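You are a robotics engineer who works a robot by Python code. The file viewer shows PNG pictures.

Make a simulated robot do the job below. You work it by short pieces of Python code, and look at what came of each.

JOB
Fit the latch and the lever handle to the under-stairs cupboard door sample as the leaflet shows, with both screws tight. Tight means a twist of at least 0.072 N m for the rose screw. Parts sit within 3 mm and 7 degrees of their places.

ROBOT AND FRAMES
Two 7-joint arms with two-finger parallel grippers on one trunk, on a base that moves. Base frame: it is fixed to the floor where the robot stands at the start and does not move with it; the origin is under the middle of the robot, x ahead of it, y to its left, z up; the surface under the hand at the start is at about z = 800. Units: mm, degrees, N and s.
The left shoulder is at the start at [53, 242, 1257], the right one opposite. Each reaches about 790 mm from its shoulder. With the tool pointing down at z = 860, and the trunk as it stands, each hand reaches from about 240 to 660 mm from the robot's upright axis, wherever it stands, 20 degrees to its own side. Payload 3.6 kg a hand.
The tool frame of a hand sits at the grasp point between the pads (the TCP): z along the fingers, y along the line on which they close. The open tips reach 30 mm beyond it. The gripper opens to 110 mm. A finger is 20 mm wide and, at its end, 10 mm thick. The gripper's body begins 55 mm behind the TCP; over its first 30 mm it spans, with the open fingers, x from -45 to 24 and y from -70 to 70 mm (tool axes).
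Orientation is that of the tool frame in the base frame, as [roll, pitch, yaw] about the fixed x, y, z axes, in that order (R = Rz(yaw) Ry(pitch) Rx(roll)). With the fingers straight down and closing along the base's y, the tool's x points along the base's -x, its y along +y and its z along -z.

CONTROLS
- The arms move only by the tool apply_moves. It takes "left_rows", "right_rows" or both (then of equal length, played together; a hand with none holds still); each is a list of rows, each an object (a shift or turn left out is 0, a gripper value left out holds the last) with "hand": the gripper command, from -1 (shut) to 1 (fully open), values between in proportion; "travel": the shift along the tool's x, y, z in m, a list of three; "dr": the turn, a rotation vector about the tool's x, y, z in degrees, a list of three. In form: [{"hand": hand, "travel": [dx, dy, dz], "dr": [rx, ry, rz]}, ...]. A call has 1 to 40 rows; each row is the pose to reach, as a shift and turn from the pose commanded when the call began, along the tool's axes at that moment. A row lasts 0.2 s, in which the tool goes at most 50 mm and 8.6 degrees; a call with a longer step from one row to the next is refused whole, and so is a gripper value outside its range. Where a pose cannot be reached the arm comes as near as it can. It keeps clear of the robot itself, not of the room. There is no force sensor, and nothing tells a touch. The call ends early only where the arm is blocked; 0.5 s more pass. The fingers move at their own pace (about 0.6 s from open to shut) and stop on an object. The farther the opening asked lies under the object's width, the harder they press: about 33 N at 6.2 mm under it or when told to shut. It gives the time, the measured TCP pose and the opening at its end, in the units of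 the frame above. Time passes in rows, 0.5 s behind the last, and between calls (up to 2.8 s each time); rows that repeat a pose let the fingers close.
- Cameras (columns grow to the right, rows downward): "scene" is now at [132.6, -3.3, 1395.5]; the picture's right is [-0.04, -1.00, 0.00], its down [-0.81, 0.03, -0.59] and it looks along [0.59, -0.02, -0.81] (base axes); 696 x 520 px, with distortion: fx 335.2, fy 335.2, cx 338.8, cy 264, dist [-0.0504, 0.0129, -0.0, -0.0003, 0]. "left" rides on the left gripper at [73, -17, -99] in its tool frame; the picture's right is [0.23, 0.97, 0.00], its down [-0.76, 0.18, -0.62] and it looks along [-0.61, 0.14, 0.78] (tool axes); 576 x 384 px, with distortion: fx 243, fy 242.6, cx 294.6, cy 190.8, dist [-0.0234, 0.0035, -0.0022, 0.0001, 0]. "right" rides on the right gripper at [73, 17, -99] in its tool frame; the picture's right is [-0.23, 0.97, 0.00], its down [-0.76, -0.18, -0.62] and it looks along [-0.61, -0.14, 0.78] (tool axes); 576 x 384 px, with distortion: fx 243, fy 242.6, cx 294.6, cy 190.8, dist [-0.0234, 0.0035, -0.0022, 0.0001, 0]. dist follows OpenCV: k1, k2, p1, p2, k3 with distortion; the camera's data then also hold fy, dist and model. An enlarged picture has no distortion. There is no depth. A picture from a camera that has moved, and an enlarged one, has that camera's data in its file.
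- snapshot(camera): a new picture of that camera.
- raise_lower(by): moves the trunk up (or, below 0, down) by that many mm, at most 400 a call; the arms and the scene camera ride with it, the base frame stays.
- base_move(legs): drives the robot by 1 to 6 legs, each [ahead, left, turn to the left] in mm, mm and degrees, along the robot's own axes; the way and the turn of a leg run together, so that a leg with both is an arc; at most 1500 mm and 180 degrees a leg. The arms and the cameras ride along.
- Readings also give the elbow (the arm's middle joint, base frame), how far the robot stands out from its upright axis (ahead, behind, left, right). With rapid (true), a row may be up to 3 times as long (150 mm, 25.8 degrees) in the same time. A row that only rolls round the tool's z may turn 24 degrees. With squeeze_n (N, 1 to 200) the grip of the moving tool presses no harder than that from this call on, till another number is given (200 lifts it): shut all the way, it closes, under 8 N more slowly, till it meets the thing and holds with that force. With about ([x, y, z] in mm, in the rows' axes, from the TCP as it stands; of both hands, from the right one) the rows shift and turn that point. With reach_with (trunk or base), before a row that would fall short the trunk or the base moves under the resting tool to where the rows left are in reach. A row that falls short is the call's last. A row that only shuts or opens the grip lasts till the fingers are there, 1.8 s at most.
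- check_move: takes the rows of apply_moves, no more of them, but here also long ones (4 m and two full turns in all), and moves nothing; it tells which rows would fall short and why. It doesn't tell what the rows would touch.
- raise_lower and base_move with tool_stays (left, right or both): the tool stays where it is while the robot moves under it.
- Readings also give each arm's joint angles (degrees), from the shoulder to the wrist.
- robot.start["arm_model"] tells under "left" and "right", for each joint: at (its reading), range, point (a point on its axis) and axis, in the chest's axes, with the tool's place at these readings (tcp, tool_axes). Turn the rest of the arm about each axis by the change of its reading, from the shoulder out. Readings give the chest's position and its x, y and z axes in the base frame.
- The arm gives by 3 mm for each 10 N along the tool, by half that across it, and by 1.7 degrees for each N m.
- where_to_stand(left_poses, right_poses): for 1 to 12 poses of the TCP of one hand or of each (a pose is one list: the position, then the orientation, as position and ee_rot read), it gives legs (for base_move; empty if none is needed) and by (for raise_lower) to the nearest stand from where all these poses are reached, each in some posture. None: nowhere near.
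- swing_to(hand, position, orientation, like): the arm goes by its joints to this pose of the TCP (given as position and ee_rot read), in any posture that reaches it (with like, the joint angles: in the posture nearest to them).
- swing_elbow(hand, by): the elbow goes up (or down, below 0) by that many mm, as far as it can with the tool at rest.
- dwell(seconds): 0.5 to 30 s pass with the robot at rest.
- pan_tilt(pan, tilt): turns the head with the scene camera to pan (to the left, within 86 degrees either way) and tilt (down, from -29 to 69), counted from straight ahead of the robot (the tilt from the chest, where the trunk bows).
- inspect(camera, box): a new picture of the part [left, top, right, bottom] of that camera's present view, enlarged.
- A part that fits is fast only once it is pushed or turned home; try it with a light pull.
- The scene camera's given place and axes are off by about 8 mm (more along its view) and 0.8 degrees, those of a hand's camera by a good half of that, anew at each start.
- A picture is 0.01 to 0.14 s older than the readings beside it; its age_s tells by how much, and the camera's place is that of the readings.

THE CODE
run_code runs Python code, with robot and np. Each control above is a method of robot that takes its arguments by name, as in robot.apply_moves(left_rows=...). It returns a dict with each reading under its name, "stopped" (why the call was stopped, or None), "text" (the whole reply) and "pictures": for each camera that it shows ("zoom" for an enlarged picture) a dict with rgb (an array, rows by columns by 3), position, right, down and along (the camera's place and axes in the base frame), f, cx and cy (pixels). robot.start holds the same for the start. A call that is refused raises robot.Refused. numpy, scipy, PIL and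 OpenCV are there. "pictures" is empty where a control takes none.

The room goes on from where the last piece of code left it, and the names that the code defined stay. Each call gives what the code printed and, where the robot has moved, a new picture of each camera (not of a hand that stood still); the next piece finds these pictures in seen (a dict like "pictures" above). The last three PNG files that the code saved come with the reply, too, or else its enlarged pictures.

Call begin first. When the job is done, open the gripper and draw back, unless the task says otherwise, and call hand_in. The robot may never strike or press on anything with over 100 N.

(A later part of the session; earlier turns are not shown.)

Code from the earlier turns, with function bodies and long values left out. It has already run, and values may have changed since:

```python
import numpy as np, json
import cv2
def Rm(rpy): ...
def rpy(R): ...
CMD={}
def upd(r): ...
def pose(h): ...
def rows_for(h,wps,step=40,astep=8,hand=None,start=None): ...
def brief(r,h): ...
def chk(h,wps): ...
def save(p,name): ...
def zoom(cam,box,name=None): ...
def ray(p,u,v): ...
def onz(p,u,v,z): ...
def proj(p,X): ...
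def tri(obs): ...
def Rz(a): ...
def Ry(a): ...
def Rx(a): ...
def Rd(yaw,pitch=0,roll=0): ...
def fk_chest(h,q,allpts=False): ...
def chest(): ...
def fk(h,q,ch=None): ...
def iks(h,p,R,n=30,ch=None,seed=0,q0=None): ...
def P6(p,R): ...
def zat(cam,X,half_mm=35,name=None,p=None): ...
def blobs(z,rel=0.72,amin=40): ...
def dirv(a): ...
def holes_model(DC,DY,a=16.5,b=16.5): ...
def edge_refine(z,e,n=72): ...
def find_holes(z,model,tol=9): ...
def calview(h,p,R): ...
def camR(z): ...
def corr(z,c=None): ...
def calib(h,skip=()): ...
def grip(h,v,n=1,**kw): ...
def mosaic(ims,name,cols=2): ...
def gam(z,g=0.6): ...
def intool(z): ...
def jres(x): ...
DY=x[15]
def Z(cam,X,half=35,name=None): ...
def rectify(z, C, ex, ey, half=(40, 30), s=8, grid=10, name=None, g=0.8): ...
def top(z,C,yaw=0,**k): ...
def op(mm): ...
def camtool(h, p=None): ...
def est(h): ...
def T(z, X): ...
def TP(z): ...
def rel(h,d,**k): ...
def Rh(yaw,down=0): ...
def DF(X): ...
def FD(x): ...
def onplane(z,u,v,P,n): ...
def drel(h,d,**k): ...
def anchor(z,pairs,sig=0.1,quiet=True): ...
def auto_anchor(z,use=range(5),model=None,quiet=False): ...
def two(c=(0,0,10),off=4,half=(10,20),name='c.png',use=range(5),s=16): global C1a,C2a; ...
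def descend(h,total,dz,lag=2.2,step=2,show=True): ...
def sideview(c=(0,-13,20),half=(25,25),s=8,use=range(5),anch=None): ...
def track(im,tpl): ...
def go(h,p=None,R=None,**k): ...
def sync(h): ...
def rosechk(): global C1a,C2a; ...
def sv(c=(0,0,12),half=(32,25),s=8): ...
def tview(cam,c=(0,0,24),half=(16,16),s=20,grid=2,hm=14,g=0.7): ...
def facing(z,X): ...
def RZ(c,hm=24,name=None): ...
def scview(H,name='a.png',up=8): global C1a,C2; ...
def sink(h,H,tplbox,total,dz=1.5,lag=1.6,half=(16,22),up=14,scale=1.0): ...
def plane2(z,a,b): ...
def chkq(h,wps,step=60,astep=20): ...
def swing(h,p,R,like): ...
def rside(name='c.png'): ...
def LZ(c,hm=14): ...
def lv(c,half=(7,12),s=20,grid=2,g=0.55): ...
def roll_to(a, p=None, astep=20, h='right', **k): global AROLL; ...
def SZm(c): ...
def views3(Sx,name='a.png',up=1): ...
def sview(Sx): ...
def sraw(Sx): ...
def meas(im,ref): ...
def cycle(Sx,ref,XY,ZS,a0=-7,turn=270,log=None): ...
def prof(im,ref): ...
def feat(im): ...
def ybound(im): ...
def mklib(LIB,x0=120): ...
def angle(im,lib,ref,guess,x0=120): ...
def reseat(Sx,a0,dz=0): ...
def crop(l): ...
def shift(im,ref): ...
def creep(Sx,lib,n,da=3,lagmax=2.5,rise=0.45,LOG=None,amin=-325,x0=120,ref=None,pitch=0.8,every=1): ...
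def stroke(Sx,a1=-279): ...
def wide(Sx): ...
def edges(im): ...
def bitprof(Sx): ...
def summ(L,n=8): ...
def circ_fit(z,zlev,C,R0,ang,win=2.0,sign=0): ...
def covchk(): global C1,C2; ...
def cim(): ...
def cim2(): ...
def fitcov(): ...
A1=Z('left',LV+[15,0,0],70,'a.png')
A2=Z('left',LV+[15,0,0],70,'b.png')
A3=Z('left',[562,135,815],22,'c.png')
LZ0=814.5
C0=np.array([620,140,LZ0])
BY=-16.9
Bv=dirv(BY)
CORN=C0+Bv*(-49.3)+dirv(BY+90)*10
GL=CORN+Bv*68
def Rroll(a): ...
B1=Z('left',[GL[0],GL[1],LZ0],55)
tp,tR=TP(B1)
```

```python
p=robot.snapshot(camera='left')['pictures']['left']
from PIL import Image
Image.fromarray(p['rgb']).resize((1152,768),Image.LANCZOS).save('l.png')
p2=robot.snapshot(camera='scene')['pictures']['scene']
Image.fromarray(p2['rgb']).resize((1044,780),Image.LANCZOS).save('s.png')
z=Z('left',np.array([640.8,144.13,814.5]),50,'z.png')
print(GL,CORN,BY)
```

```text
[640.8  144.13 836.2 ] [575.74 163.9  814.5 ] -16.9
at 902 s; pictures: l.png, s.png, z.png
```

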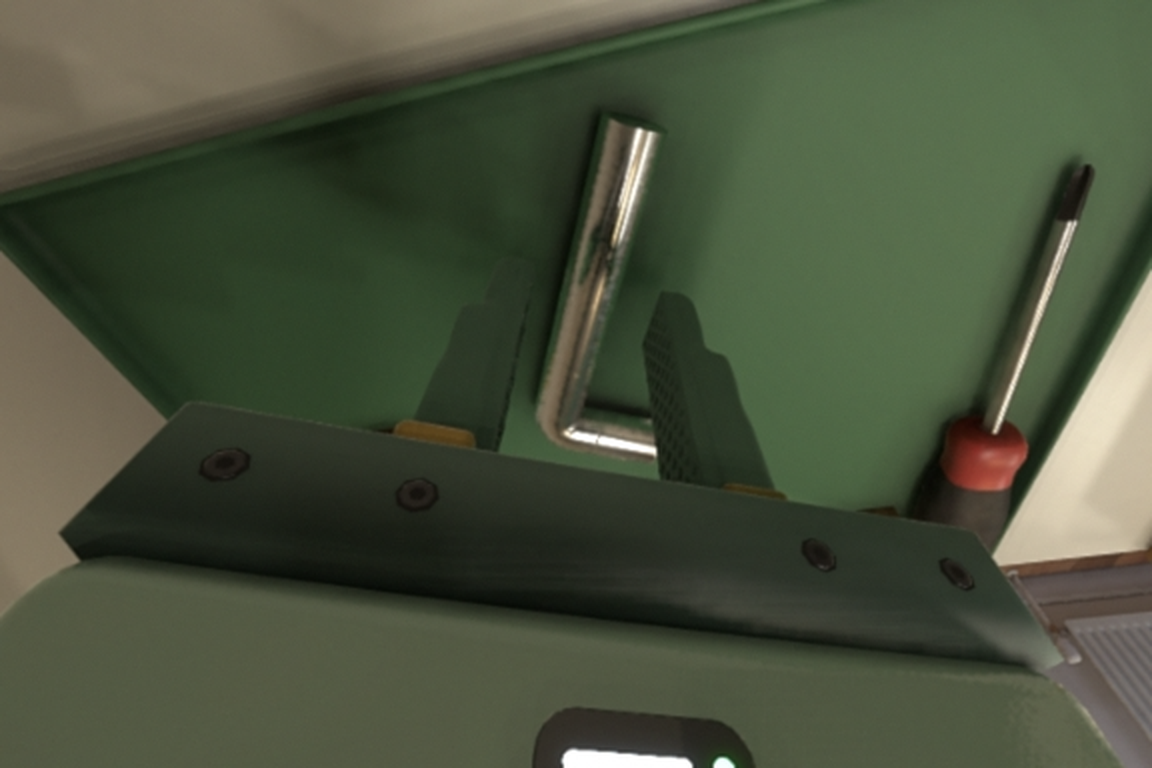

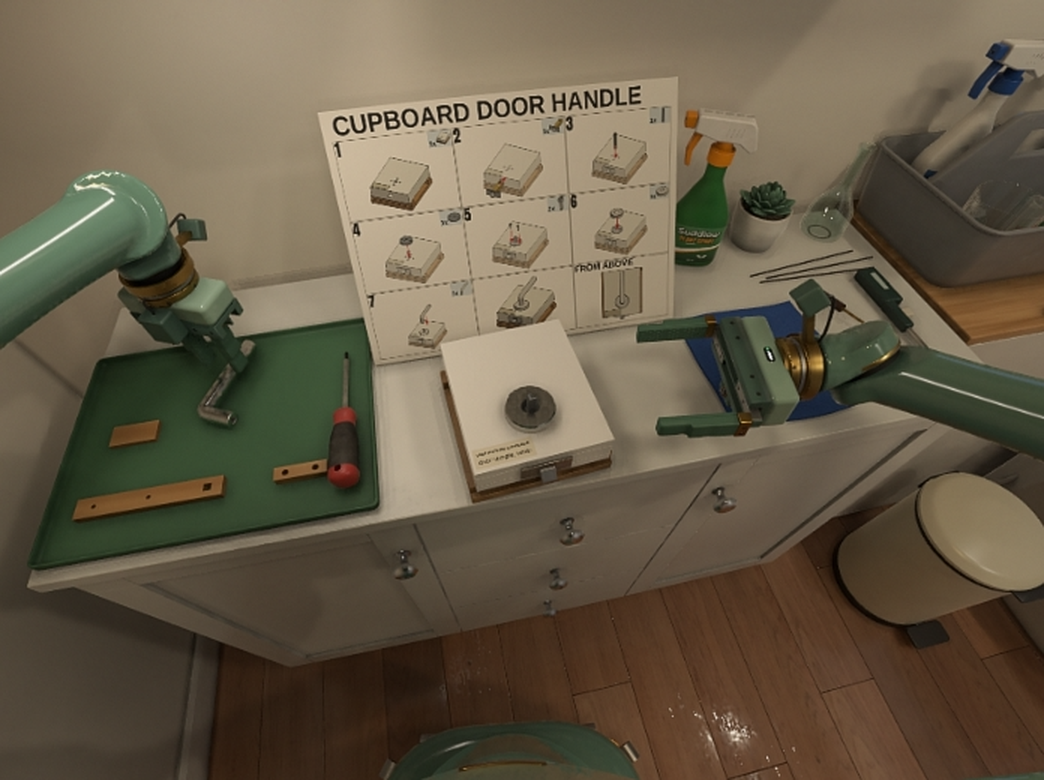

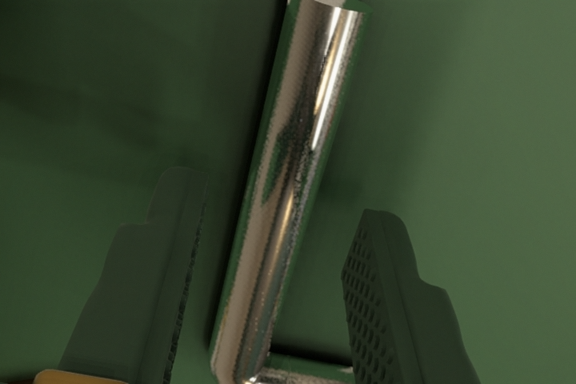

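```python
def show_pose(h): print(h,'cmd',np.round(CMD[h][0],1),'meas',pose(h)[0])
rel('left',[0,0,-12],step=4);show_pose('left')
rel('left',[0,0,-7],step=3);show_pose('left')
z=Z('left',np.array([640.8,144.13,814.5]),45,'z.png');print(TP(z)[0])
im=top(z,np.array([640.8,144.13,814.5]),BY,half=(30,55),s=7,grid=10,name='t.png')
```

```text
left t 903.2 pos [639.0, 146.7, 848.8] rot [179.9, -0.2, -16.6] open 36.1 q [72.6, 38.4, -70.5, 62.0, 101.8, -99.7, -144.6] stopped None
left cmd [640.8 144.1 846. ] meas [639.  146.7 848.8]
left t 904.1 pos [641.1, 145.7, 840.3] rot [180.0, -0.2, -16.6] open 36.1 q [72.0, 37.6, -70.4, 60.5, 100.9, -98.7, -145.8] stopped None
left cmd [640.8 144.1 839. ] meas [641.1 145.7 840.3]
[640.07 146.45 841.18]
at 904 s; pictures: scene, left, z.png, t.png
```

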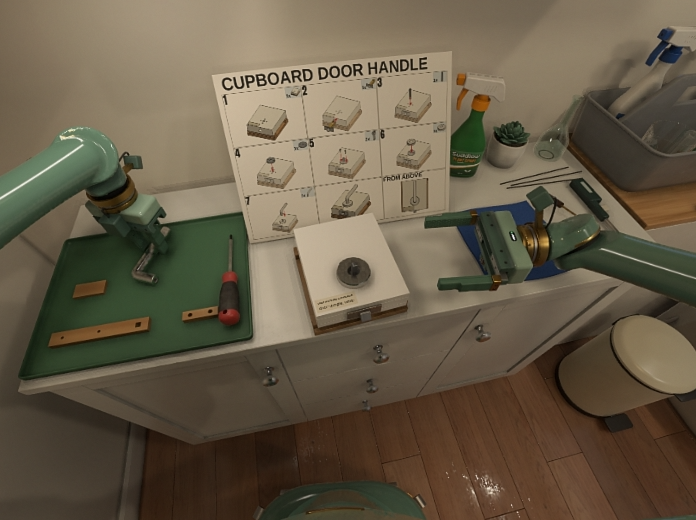

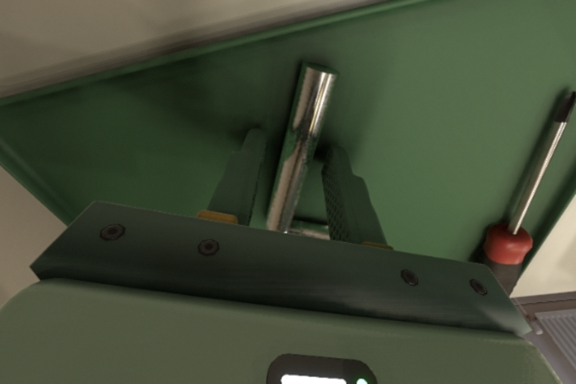

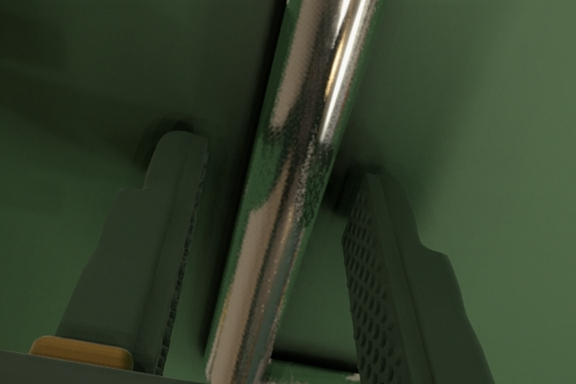

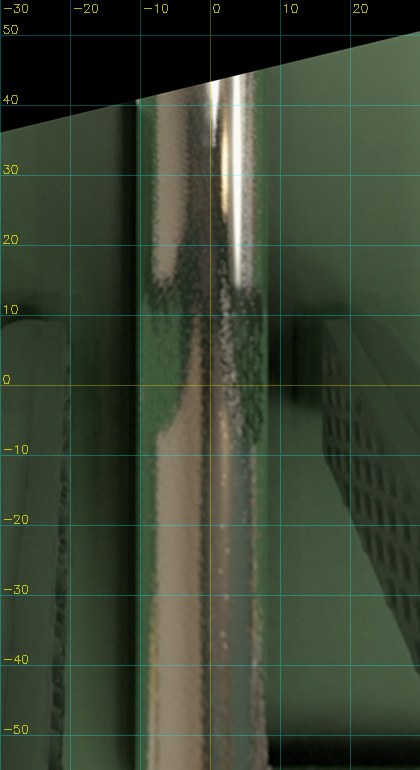

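```python
rel('left',np.array([0,0,-4.5])+dirv(BY-90)*0.8,step=2);show_pose('left')
z=Z('left',np.array([640.8,144.13,814.5]),45);print(TP(z)[0])
grip('left',op(24));
grip('left',-1,squeeze_n=200)
upd(robot.dwell(seconds=.5));show_pose('left')
z=Z('left',np.array([640.8,144.13,814.5]),55,'z.png');print(TP(z)[0])
```

```text
left t 905.2 pos [638.6, 144.1, 837.1] rot [180.0, -0.2, -16.6] open 36.1 q [71.6, 37.5, -70.5, 60.8, 100.5, -98.2, -145.5] stopped None
left cmd [640.6 143.4 834.5] meas [638.6 144.1 837.1]
[637.56 145.   837.74]
left opening 24.1 None
left opening 18.2 None
left cmd [640.6 143.4 834.5] meas [638.9 143.9 837. ]
[637.91 144.83 837.66]
at 907 s; pictures: scene, left, z.png
```

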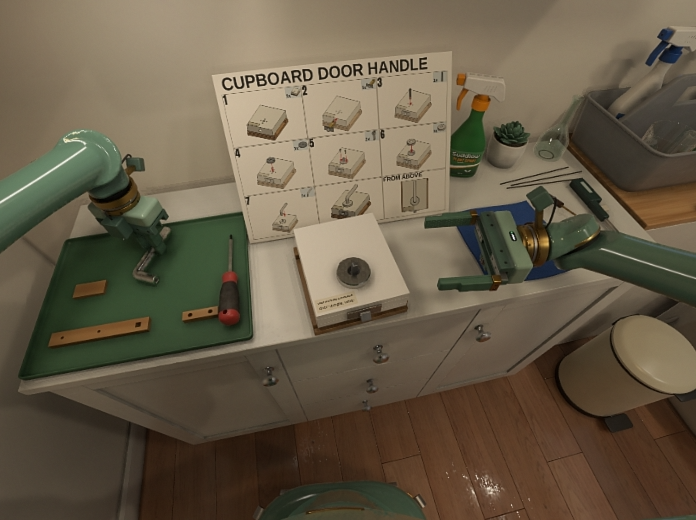

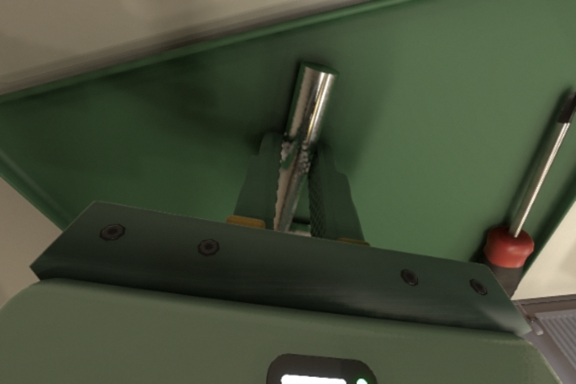

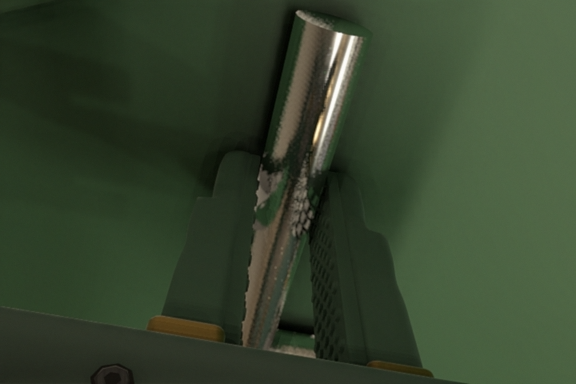

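```python
rel('left',[0,0,10],step=3);rel('left',[0,0,25],step=6)
z=Z('left',pose('left')[0]+[0,0,-22],55,'z.png');print(TP(z)[0])
z2=Z('scene',np.array([615,150,850]),90,'s.png')
```

```text
left t 908.0 pos [637.8, 143.3, 845.5] rot [180.0, -0.3, -16.6] open 18.2 q [72.3, 38.1, -70.4, 62.2, 101.4, -99.6, -144.3] stopped None
left t 909.2 pos [639.1, 144.8, 871.5] rot [180.0, -0.3, -16.6] open 18.2 q [75.4, 39.7, -72.0, 64.6, 104.8, -102.3, -141.9] stopped None
[637.2  144.54 870.68]
at 909 s; pictures: scene, left, z.png, s.png
```

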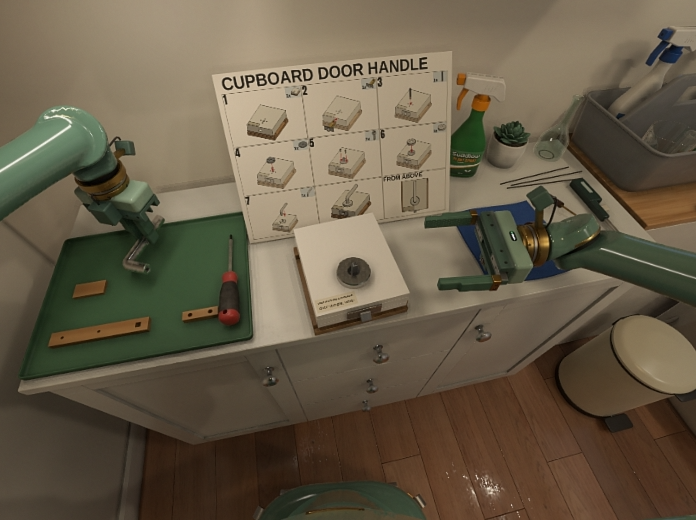

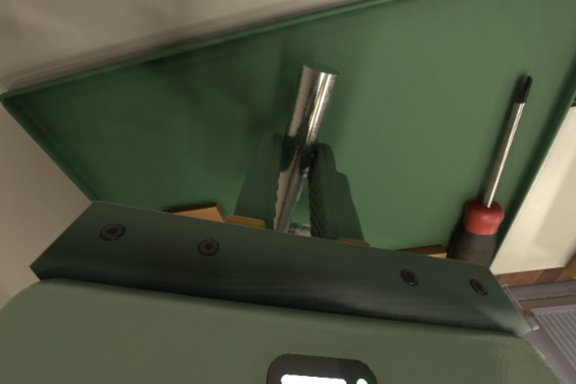

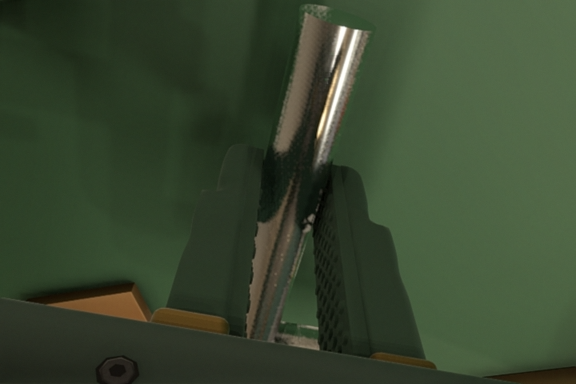

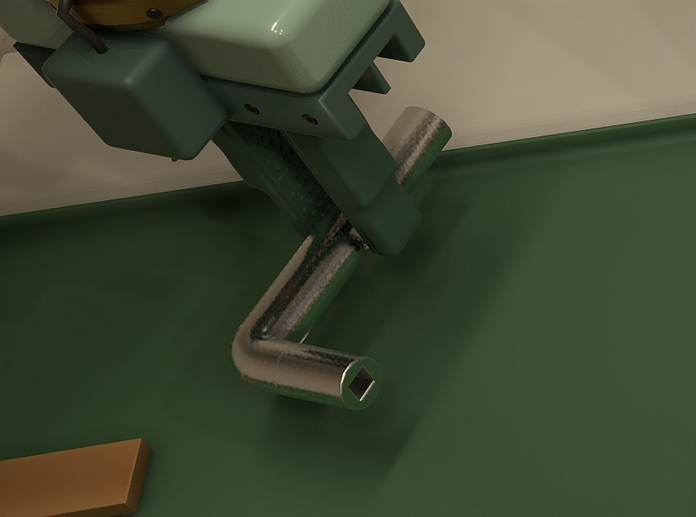

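```python
chkq('left',[(np.array([600,140,960.]),Rd(BY-180)),(np.array([540,100,1000.]),Rd(-100)),(np.array([520,60,1000.]),Rd(0))])
go('left',np.array([600,140,960.]),Rd(BY-180),step=15)
go('left',np.array([540,100,1000.]),Rd(-100),step=15,astep=6)
go('left',np.array([520,60,1000.]),Rd(0),step=15,astep=6)
z2=Z('scene',np.array([540,60,980]),110,'s.png')
```

```text
12 left hand would fall short: row 12 (row 12: joint 6, 7 at its end (1 is at the shoulder); short by 1.0 mm and 61.0 degrees; another posture of the arm reaches the last pose; with reach_with the robot looks for a place from which the rows are in reach)
left t 911.1 pos [599.6, 141.2, 963.9] rot [179.9, -0.2, -16.6] open 18.2 q [83.2, 49.7, -72.9, 84.0, 118.1, -115.4, -125.7] stopped None
left t 914.8 pos [538.7, 102.4, 1002.7] rot [-179.9, 0.1, 80.3] open 18.2 q [98.6, 55.6, -90.1, 102.8, 125.9, -109.8, -17.2] stopped None
left t 918.7 pos [519.4, 60.5, 1002.4] rot [-179.6, 0.1, -179.7] open 18.2 q [110.7, 52.1, -105.6, 108.9, 125.6, -98.2, 85.7] stopped None
at 919 s; pictures: scene, left, s.png
```

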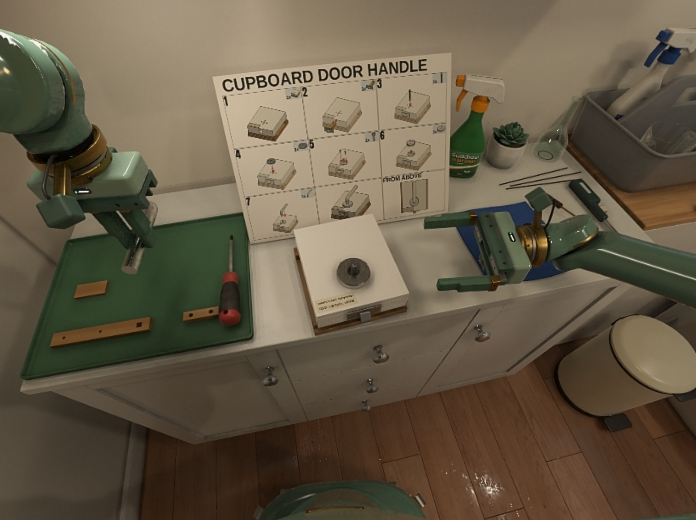

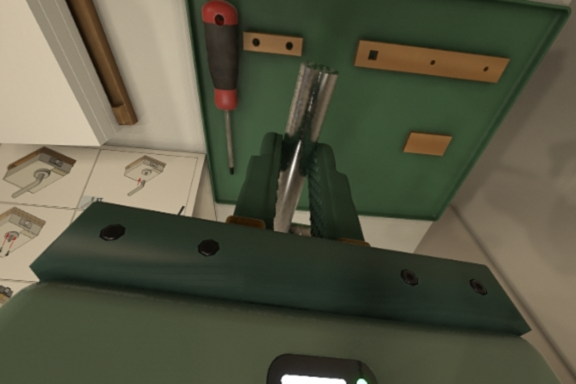

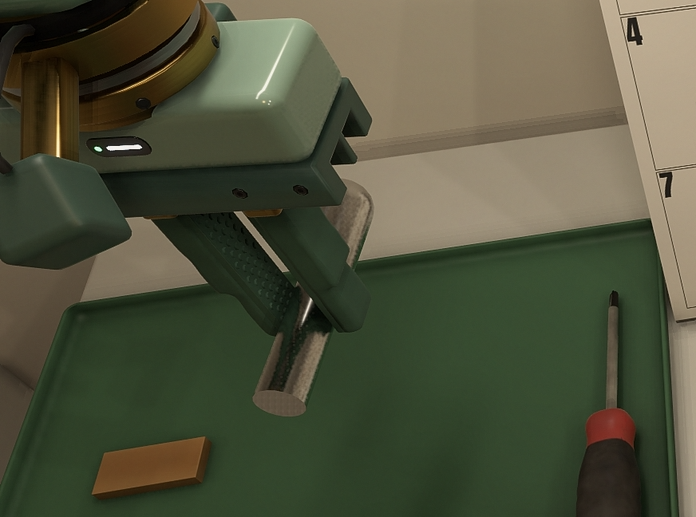

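```python
chkq('right',[(np.array([500,-400,980.]),Rh(DY+75,15)),(np.array([490,-400,1030.]),Rh(DY+75,45)),(np.array([480,-400,1050.]),Rd(0))])
go('right',np.array([500,-400,980.]),Rh(DY+75,15),step=15,astep=5)
go('right',np.array([490,-400,1030.]),Rh(DY+75,45),step=15,astep=6)
```

```text
10 every row is in reach
right t 920.3 pos [501.1, -398.1, 981.5] rot [-179.6, -74.9, 86.9] open 109.8 q [68.3, 67.8, -81.6, 99.8, -36.9, 60.6, -116.3] stopped None
right t 921.6 pos [489.5, -400.9, 1031.3] rot [-179.8, -44.9, 87.1] open 109.8 q [93.2, 69.8, -88.6, 113.8, -76.0, 67.2, -72.9] stopped None
at 922 s; pictures: scene, right
```

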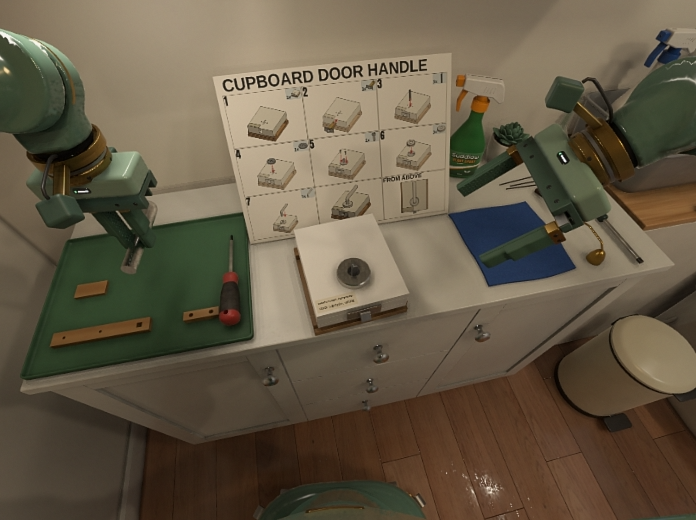

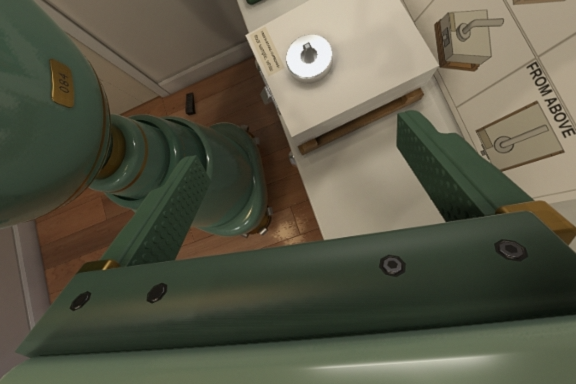

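```python
go('right',np.array([480,-380,1060.]),Rd(-92.6),step=15,astep=5)
zoom('scene',[245,165,455,250],'z.png')
zoom('scene',[375,165,455,225],'z2.png')
```

```text
right t 923.8 pos [479.9, -380.1, 1062.5] rot [-179.7, 0.2, 87.0] open 109.8 q [116.7, 46.1, -101.9, 115.8, -110.2, 104.2, -52.0] stopped None
at 924 s; pictures: scene, right, z.png, z2.png
```

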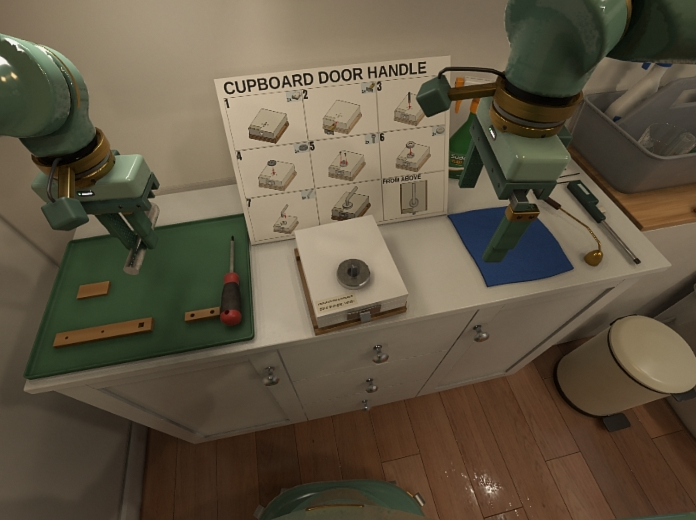

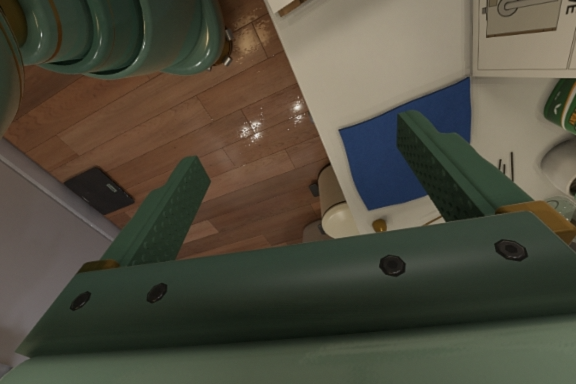

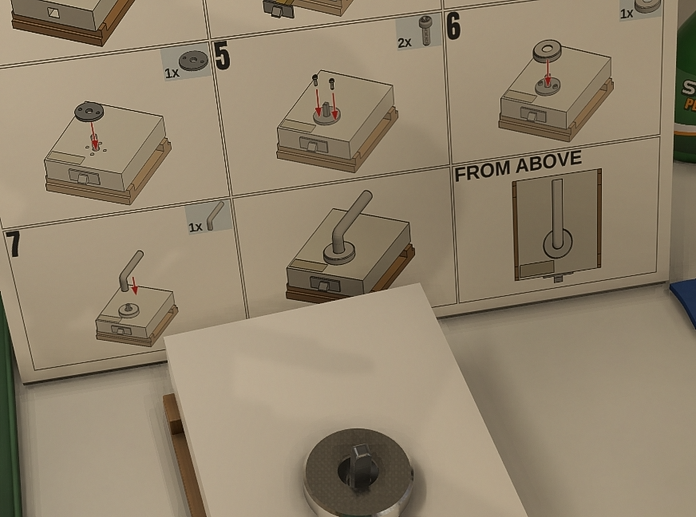

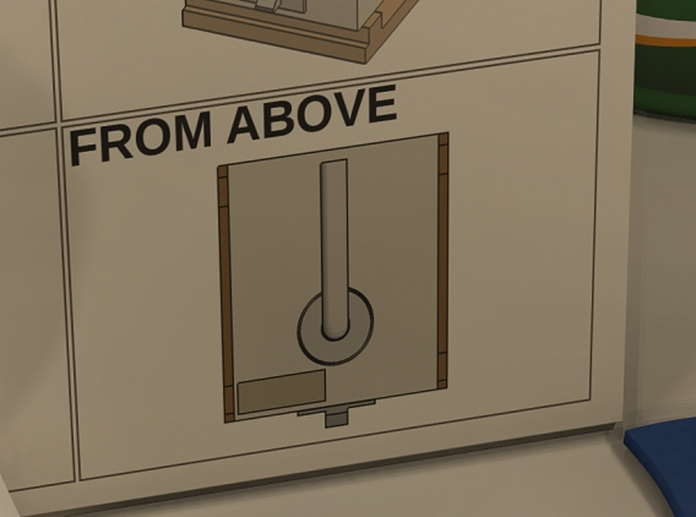

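```python
wp=[(np.array([510,20,1000.]),Rroll(45)),(np.array([490,-30,990.]),Rroll(90)),(np.array([480,-65,980.]),Rroll(90))]
rows,_=rows_for('left',wp,60,20)
t=robot.check_move(left_rows=rows)['text'];print(t)
if 'every row is in reach' in t:
    for p,R in wp: go('left',p,R,step=12,astep=4)
    z2=Z('scene',np.array([510,-87,970]),100,'s.png')
```

```text
every row is in reach
left t 926.7 pos [507.5, 20.6, 1001.8] rot [-134.8, 0.1, -179.9] open 18.2 q [88.7, 65.3, -89.5, 106.7, 141.4, -66.4, 45.7] stopped None
left t 929.5 pos [487.8, -30.8, 991.2] rot [-89.8, 0.4, -180.0] open 18.2 q [31.6, 50.7, -37.0, 99.0, 164.1, -70.7, 18.1] stopped None
left t 930.8 pos [478.3, -63.5, 983.5] rot [-89.9, 0.5, -179.9] open 18.2 q [27.5, 44.5, -32.8, 102.0, 154.1, -68.4, 22.7] stopped None
at 931 s; pictures: scene, left, s.png
```

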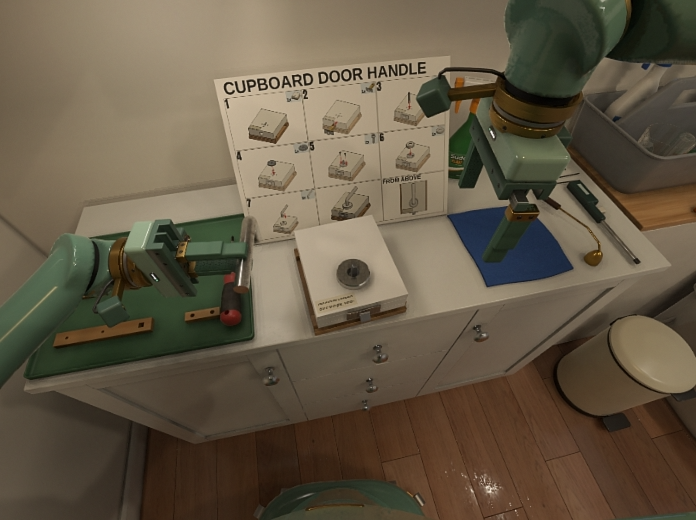

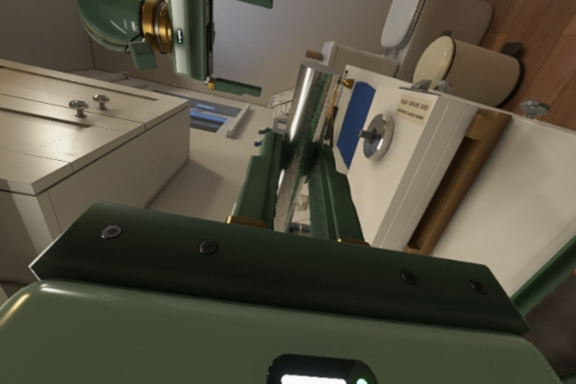

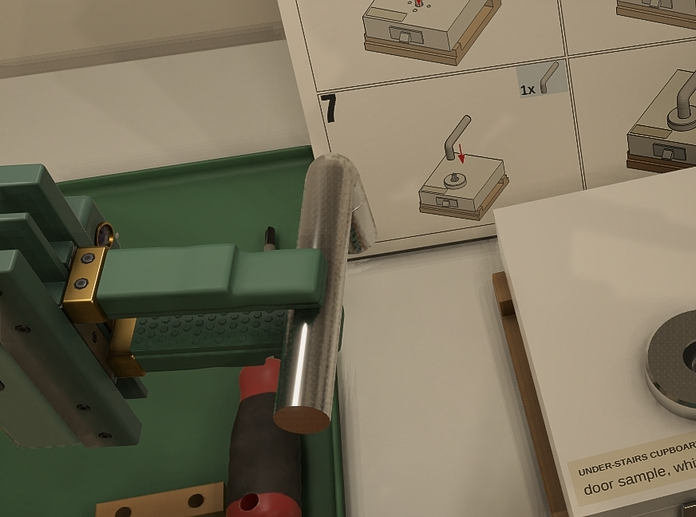

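```python
wp=[(np.array([500,-300,1080.]),Rd(-180)),(np.array([546,-190,1075.]),Rd(-180))]
rows,_=rows_for('right',wp,60,20)
t=robot.check_move(right_rows=rows)['text'];print(t)
if 'every row is in reach' in t:
    grip('right',op(40))
    for p,R in wp: go('right',p,R,step=15,astep=6)
    lp,lR=pose('left');C0=lp+lR@np.array([-66,0,22.8]);print(C0)
    zA=Z('right',C0+[-30,0,-15],80,'a.png')
```

```text
every row is in reach
right opening 40.1 None
right t 934.9 pos [499.7, -296.1, 1082.2] rot [179.7, 0.0, 0.2] open 40.1 q [109.9, 30.9, -91.0, 105.5, -115.8, 113.1, 37.3] stopped None
right t 937.2 pos [546.9, -189.1, 1077.0] rot [-179.9, 0.1, -0.1] open 40.1 q [108.7, 9.3, -92.0, 80.5, -115.6, 111.6, 34.8] stopped None
[545.74 -86.48 985.72]
at 937 s; pictures: scene, right, a.png
```

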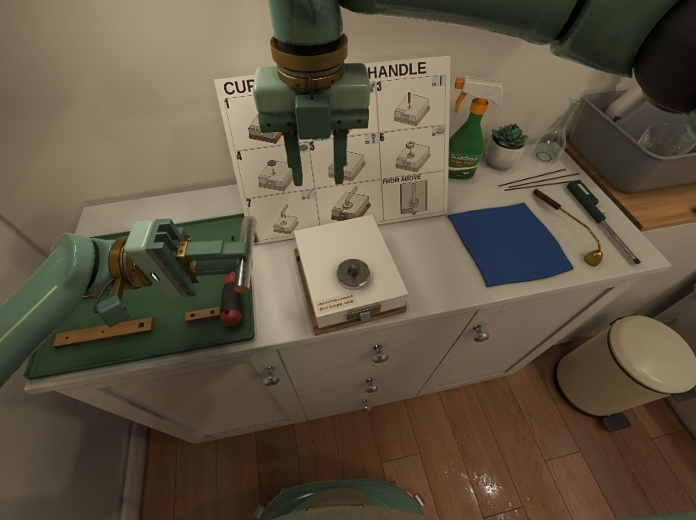

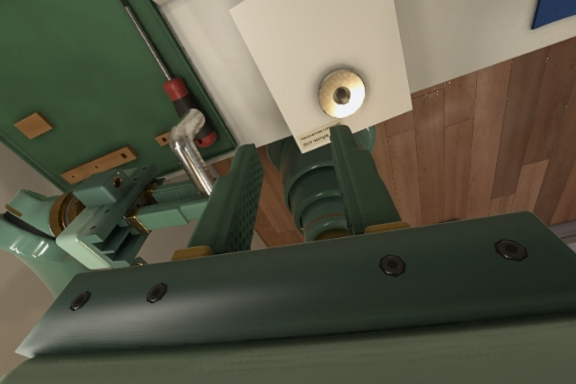

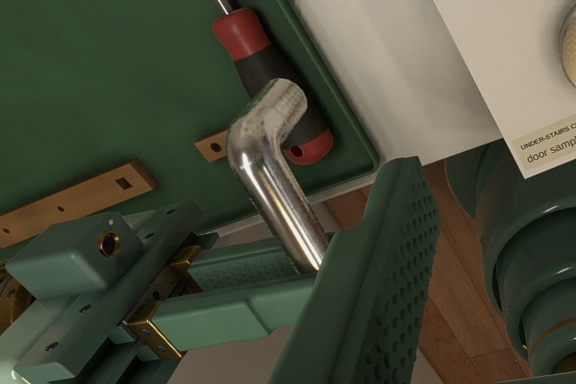

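```python
print([j['range'] for j in robot.start['arm_model']['right']['joints']] if 'joints' in robot.start['arm_model']['right'] else robot.start['arm_model']['right'])
wp=[(np.array([542,-130,1065.]),Rd(-180)),(np.array([542,-86.5,1055.]),Rd(-180)),(np.array([542,-86.5,995.]),Rd(-180))]
rows,_=rows_for('right',wp,20,20)
t=robot.check_move(right_rows=rows)['text'];print(len(rows),t)
```

```text
{'at': [117.25, 29.88, -102.06, 112.32, -102.89, 98.96, -131.13], 'range': [[-66.0, 170.0], [-23.0, 147.0], [-147.0, 147.0], [2.0, 144.0], [-164.0, 164.0], [-164.0, 164.0], [-172.0, 172.0]], 'point': [[19.3, -173.7, 0.2], [19.3, -241.8, 0.2], [91.5, -288.4, 37.4], [275.2, -372.5, 125.3], [319.9, -286.8, 125.7], [358.4, -96.2, 103.0], [363.4, -96.2, 48.3]], 'axis': [[0.0, -1.0, 0.0], [0.4584, 0.0, -0.8888], [0.7706, -0.4983, 0.3974], [-0.3558, 0.1811, 0.9169], [0.1966, 0.9736, -0.116], [-0.6042, 0.5693, -0.5576], [0.0911, 0.0, -0.9958]], 'slides': [False, False, False, False, False, False, False], 'tcp': [375.7, -96.2, -86.2], 'tool_axes': [[-0.9958, -0.0004, -0.0911], [-0.0004, 1.0, -0.0001], [0.0911, 0.0, -0.9958]]}
10 every row is in reach
at 937 s; pictures: scene
```

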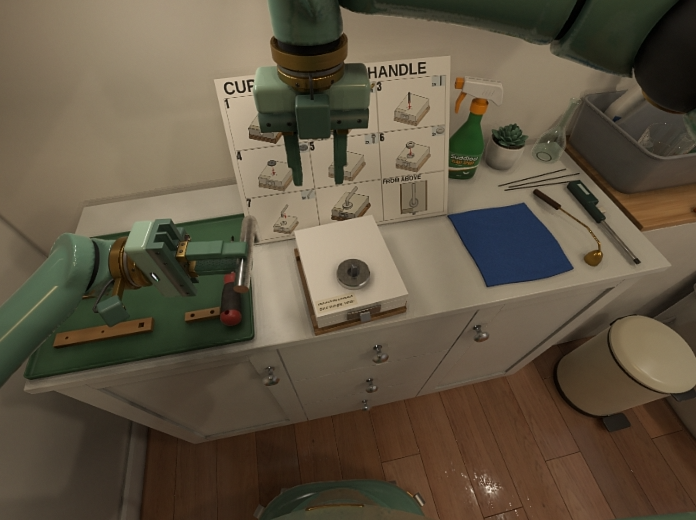

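```python
rows,_=rows_for('left',[(np.array([480,-110,980.]),Rroll(90))],20,20)
t=robot.check_move(left_rows=rows)['text'];print(t)
if 'every row is in reach' in t:
    go('left',np.array([480,-110,980.]),Rroll(90),step=8)
    lp,lR=pose('left');C0=lp+lR@np.array([-66,0,22.8]);print(C0)
    zA=Z('right',C0+[-15,0,-15],55,'a.png')
    go('right',np.array([542,C0[1],1055.]),Rd(-180),step=10)
    zB=Z('right',C0+[-15,0,-15],55,'b.png')
    print(TP(zB)[0])
```

```text
every row is in reach
left t 938.9 pos [479.8, -109.0, 982.1] rot [-89.9, 0.5, -179.9] open 18.2 q [29.8, 39.4, -36.7, 103.0, 146.7, -62.6, 24.3] stopped None
[ 545.84 -131.68  982.72]
right t 940.7 pos [543.6, -132.6, 1055.4] rot [179.9, 0.1, -0.1] open 40.1 q [106.4, -1.0, -92.7, 71.4, -116.2, 109.7, 36.8] stopped None
[ 543.   -130.2  1055.82]
at 941 s; pictures: scene, right, left, a.png, b.png
```

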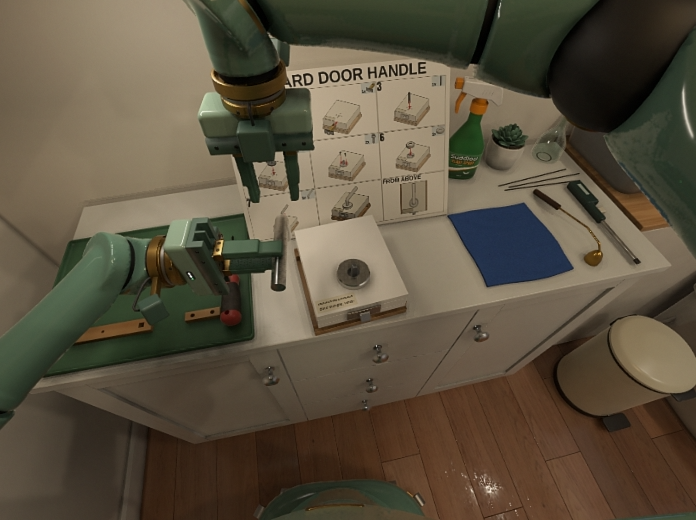

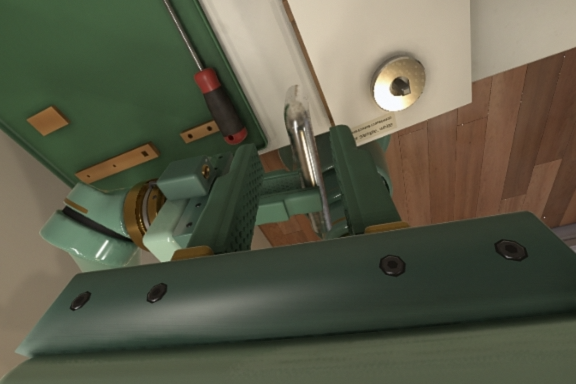

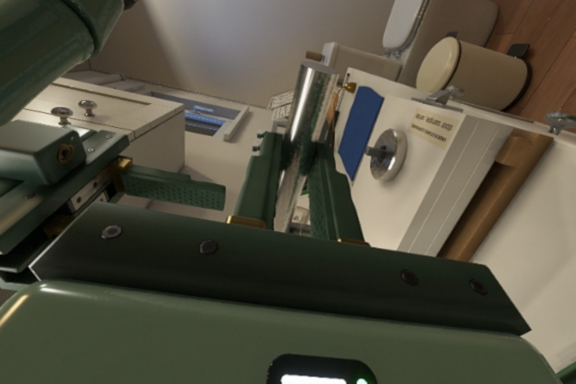

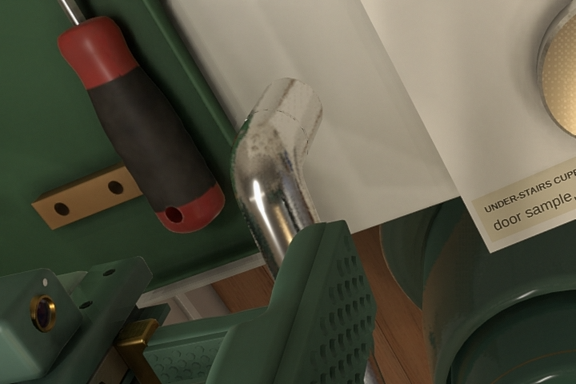

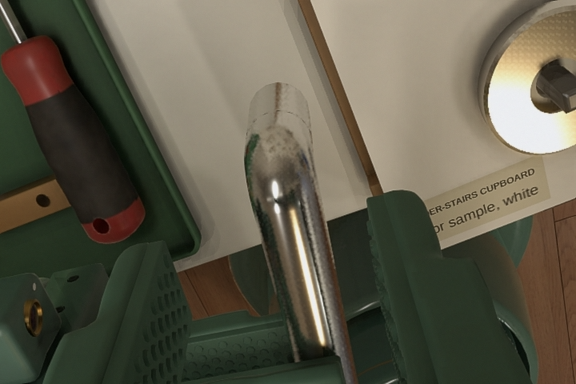

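```python
def circ(C,n,r,k=48):
    n=np.array(n,float);n/=np.linalg.norm(n);a=np.cross(n,[0.3,0.5,0.81]);a/=np.linalg.norm(a);b=np.cross(n,a)
    t=np.linspace(0,2*np.pi,k+1);return np.array(C)+r*(np.cos(t)[:,None]*a+np.sin(t)[:,None]*b)
def sil(z,A,B,r):
    d=(B-A)/np.linalg.norm(B-A);v=z['position']-A;v=v-(v@d)*d;L=np.linalg.norm(v);v/=L;w=np.cross(d,v)
    c=r/L;s=np.sqrt(1-c*c)
    return [np.array([A+r*(c*v+sg*s*w),B+r*(c*v+sg*s*w)]) for sg in (1,-1)]
def lever_lines(z,C,bd,nd,r=9.5):
    E=C+116.5*bd;N=C+41.5*nd
    return sil(z,C,E,r)+sil(z,C,N,r)+[circ(E,bd,r),circ(N,nd,r),circ(C,z['position']-C,r)]
def draw(z,lines,sc=2,g=0.8,col=(255,0,0)):
    im=cv2.resize(gam(z,g),None,fx=sc,fy=sc,interpolation=cv2.INTER_CUBIC)
    for L in lines:
        P=np.array([proj(z,X) for X in L]);P=((P+0.5)*sc-0.5)
        cv2.polylines(im,[np.int32(P*16)],False,col,1,cv2.LINE_AA,4)
    return im
bd=lR[:,0];nd=lR[:,1];print(bd,nd)
save(draw(zA,lever_lines(zA,C0,bd,nd)),'a.png');save(draw(zB,lever_lines(zB,C0,bd,nd)),'b.png')
zS=Z('scene',C0+[-45,0,-10],75);save(draw(zS,lever_lines(zS,C0,bd,nd),sc=1.5),'s.png')
```

```text
[-1.   -0.   -0.01] [ 0.01 -0.   -1.  ]
at 941 s; pictures: a.png, b.png, s.png
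```

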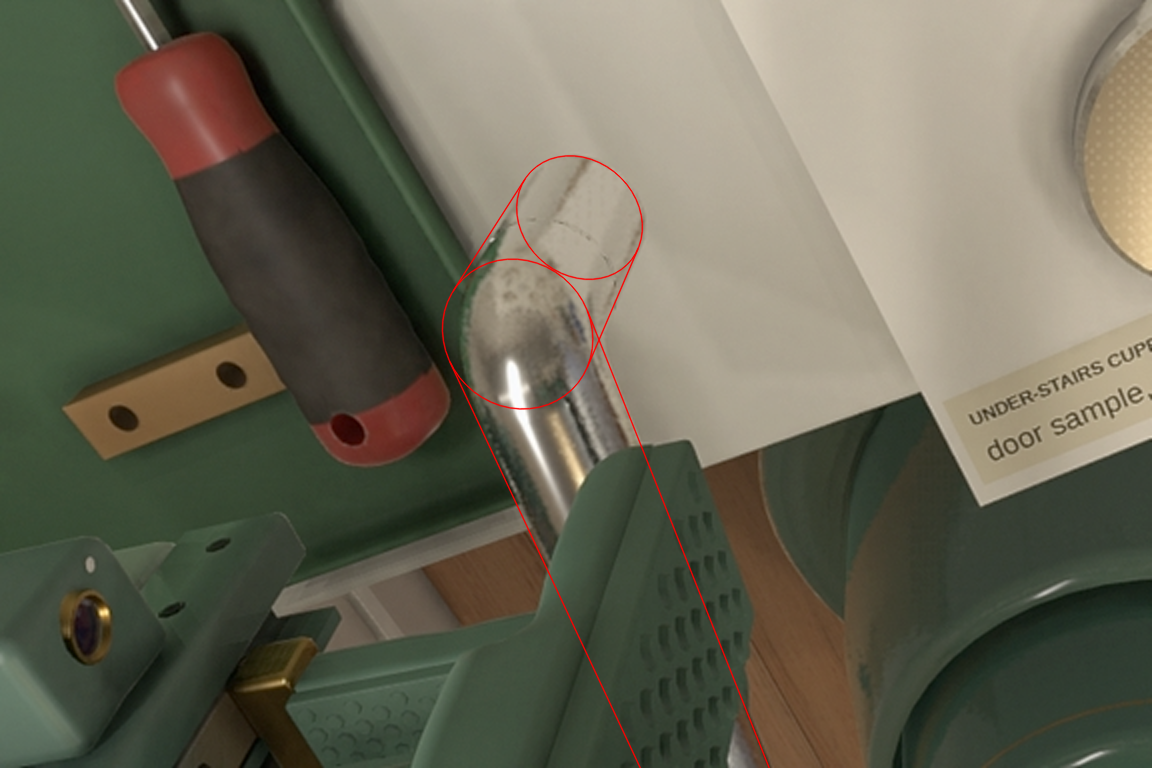

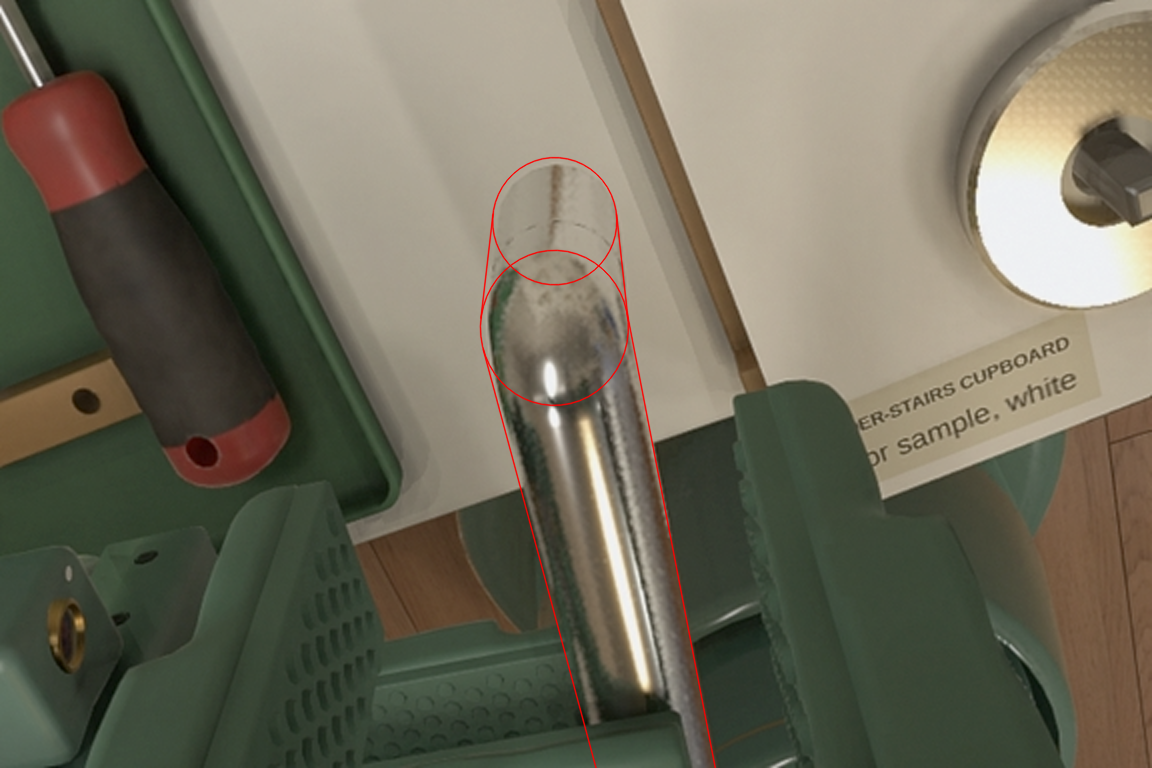

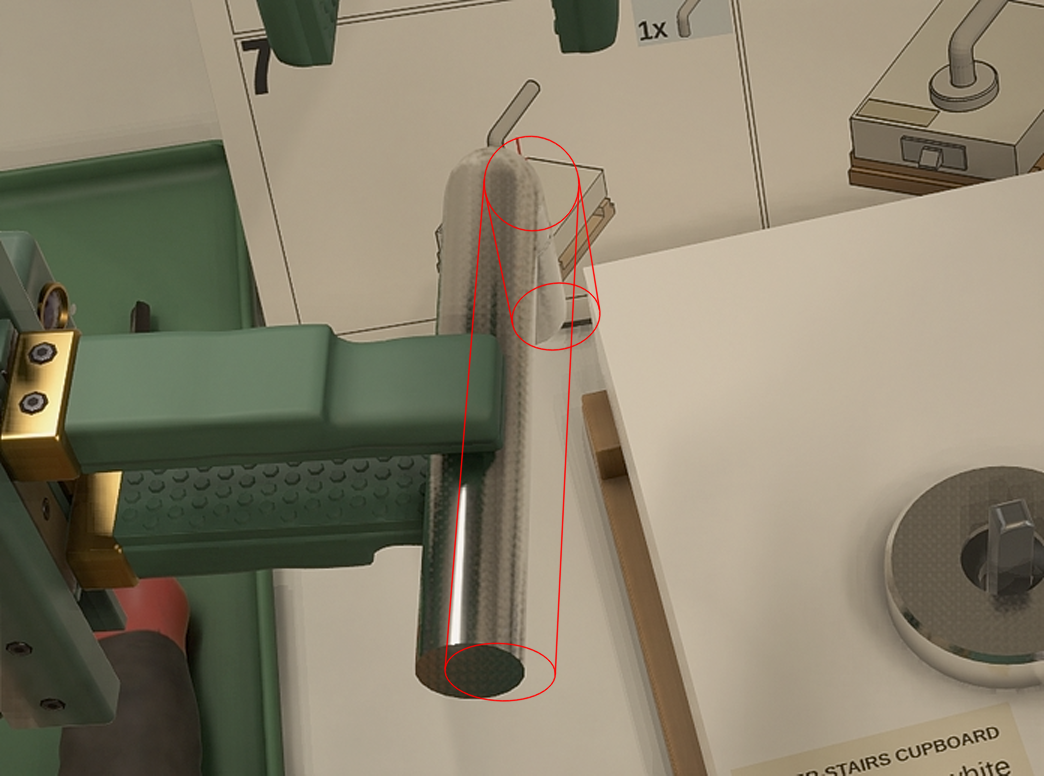

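```python
C1=C0+np.array([-0.8,-0.3,0])
wp=[(np.array([C1[0]-6,C1[1]-1,C1[2]+7]),Rd(-180))]
rows,_=rows_for('right',wp,8,20)
t=robot.check_move(right_rows=rows)['text'];print(len(rows),t)
go('right',np.array([C1[0]-6,C1[1]-1,C1[2]+35]),Rd(-180),step=6)
zB=Z('right',C1+[-10,0,-10],45);print(TP(zB)[0],C1)
save(draw(zB,lever_lines(zB,C1,bd,nd)),'b.png')
```

```text
9 every row is in reach
right t 942.5 pos [540.5, -132.4, 1019.6] rot [180.0, 0.1, 0.0] open 40.1 q [102.4, -0.4, -93.9, 73.4, -118.0, 106.1, 39.9] stopped None
[ 539.92 -130.7  1019.66] [ 545.04 -131.98  982.72]
at 942 s; pictures: scene, right, b.png
```

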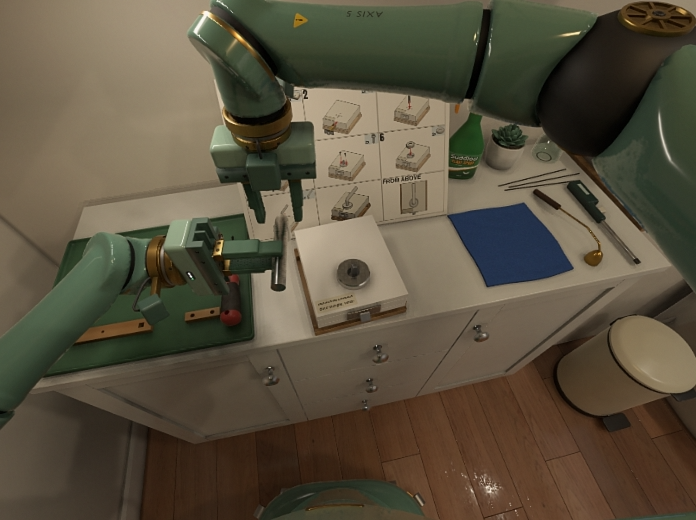

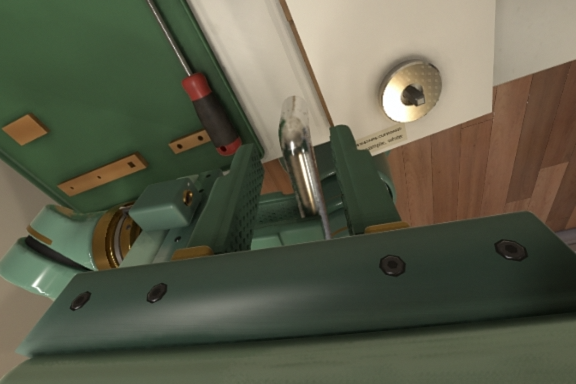

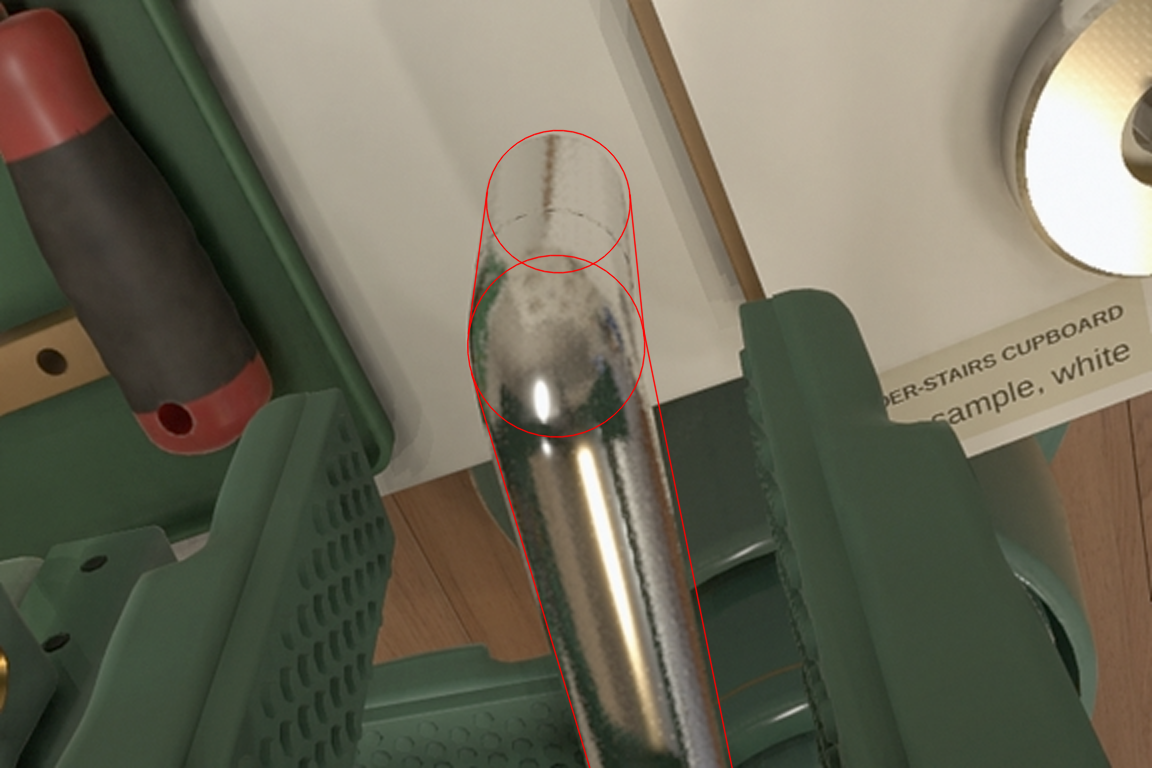

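```python
rel('right',[-1,-0.7,-28.5],step=5)
C1=C1+np.array([-0.6,0.4,0])
zB=Z('right',C1+[-5,0,-10],40);tp,tR=TP(zB);print(tp,C1,tR.T@(C1-tp))
save(draw(zB,lever_lines(zB,C1,bd,nd)),'b.png')
zS=Z('scene',C1+[-25,10,10],90,'s.png')
```

```text
right t 944.0 pos [538.2, -134.2, 992.3] rot [180.0, 0.1, 0.0] open 40.1 q [99.4, 0.1, -95.0, 74.5, -119.4, 103.5, 41.9] stopped None
[ 537.59 -132.14  991.21] [ 544.44 -131.58  982.72] [ 6.87 -0.54  8.48]
at 944 s; pictures: scene, right, b.png, s.png
```

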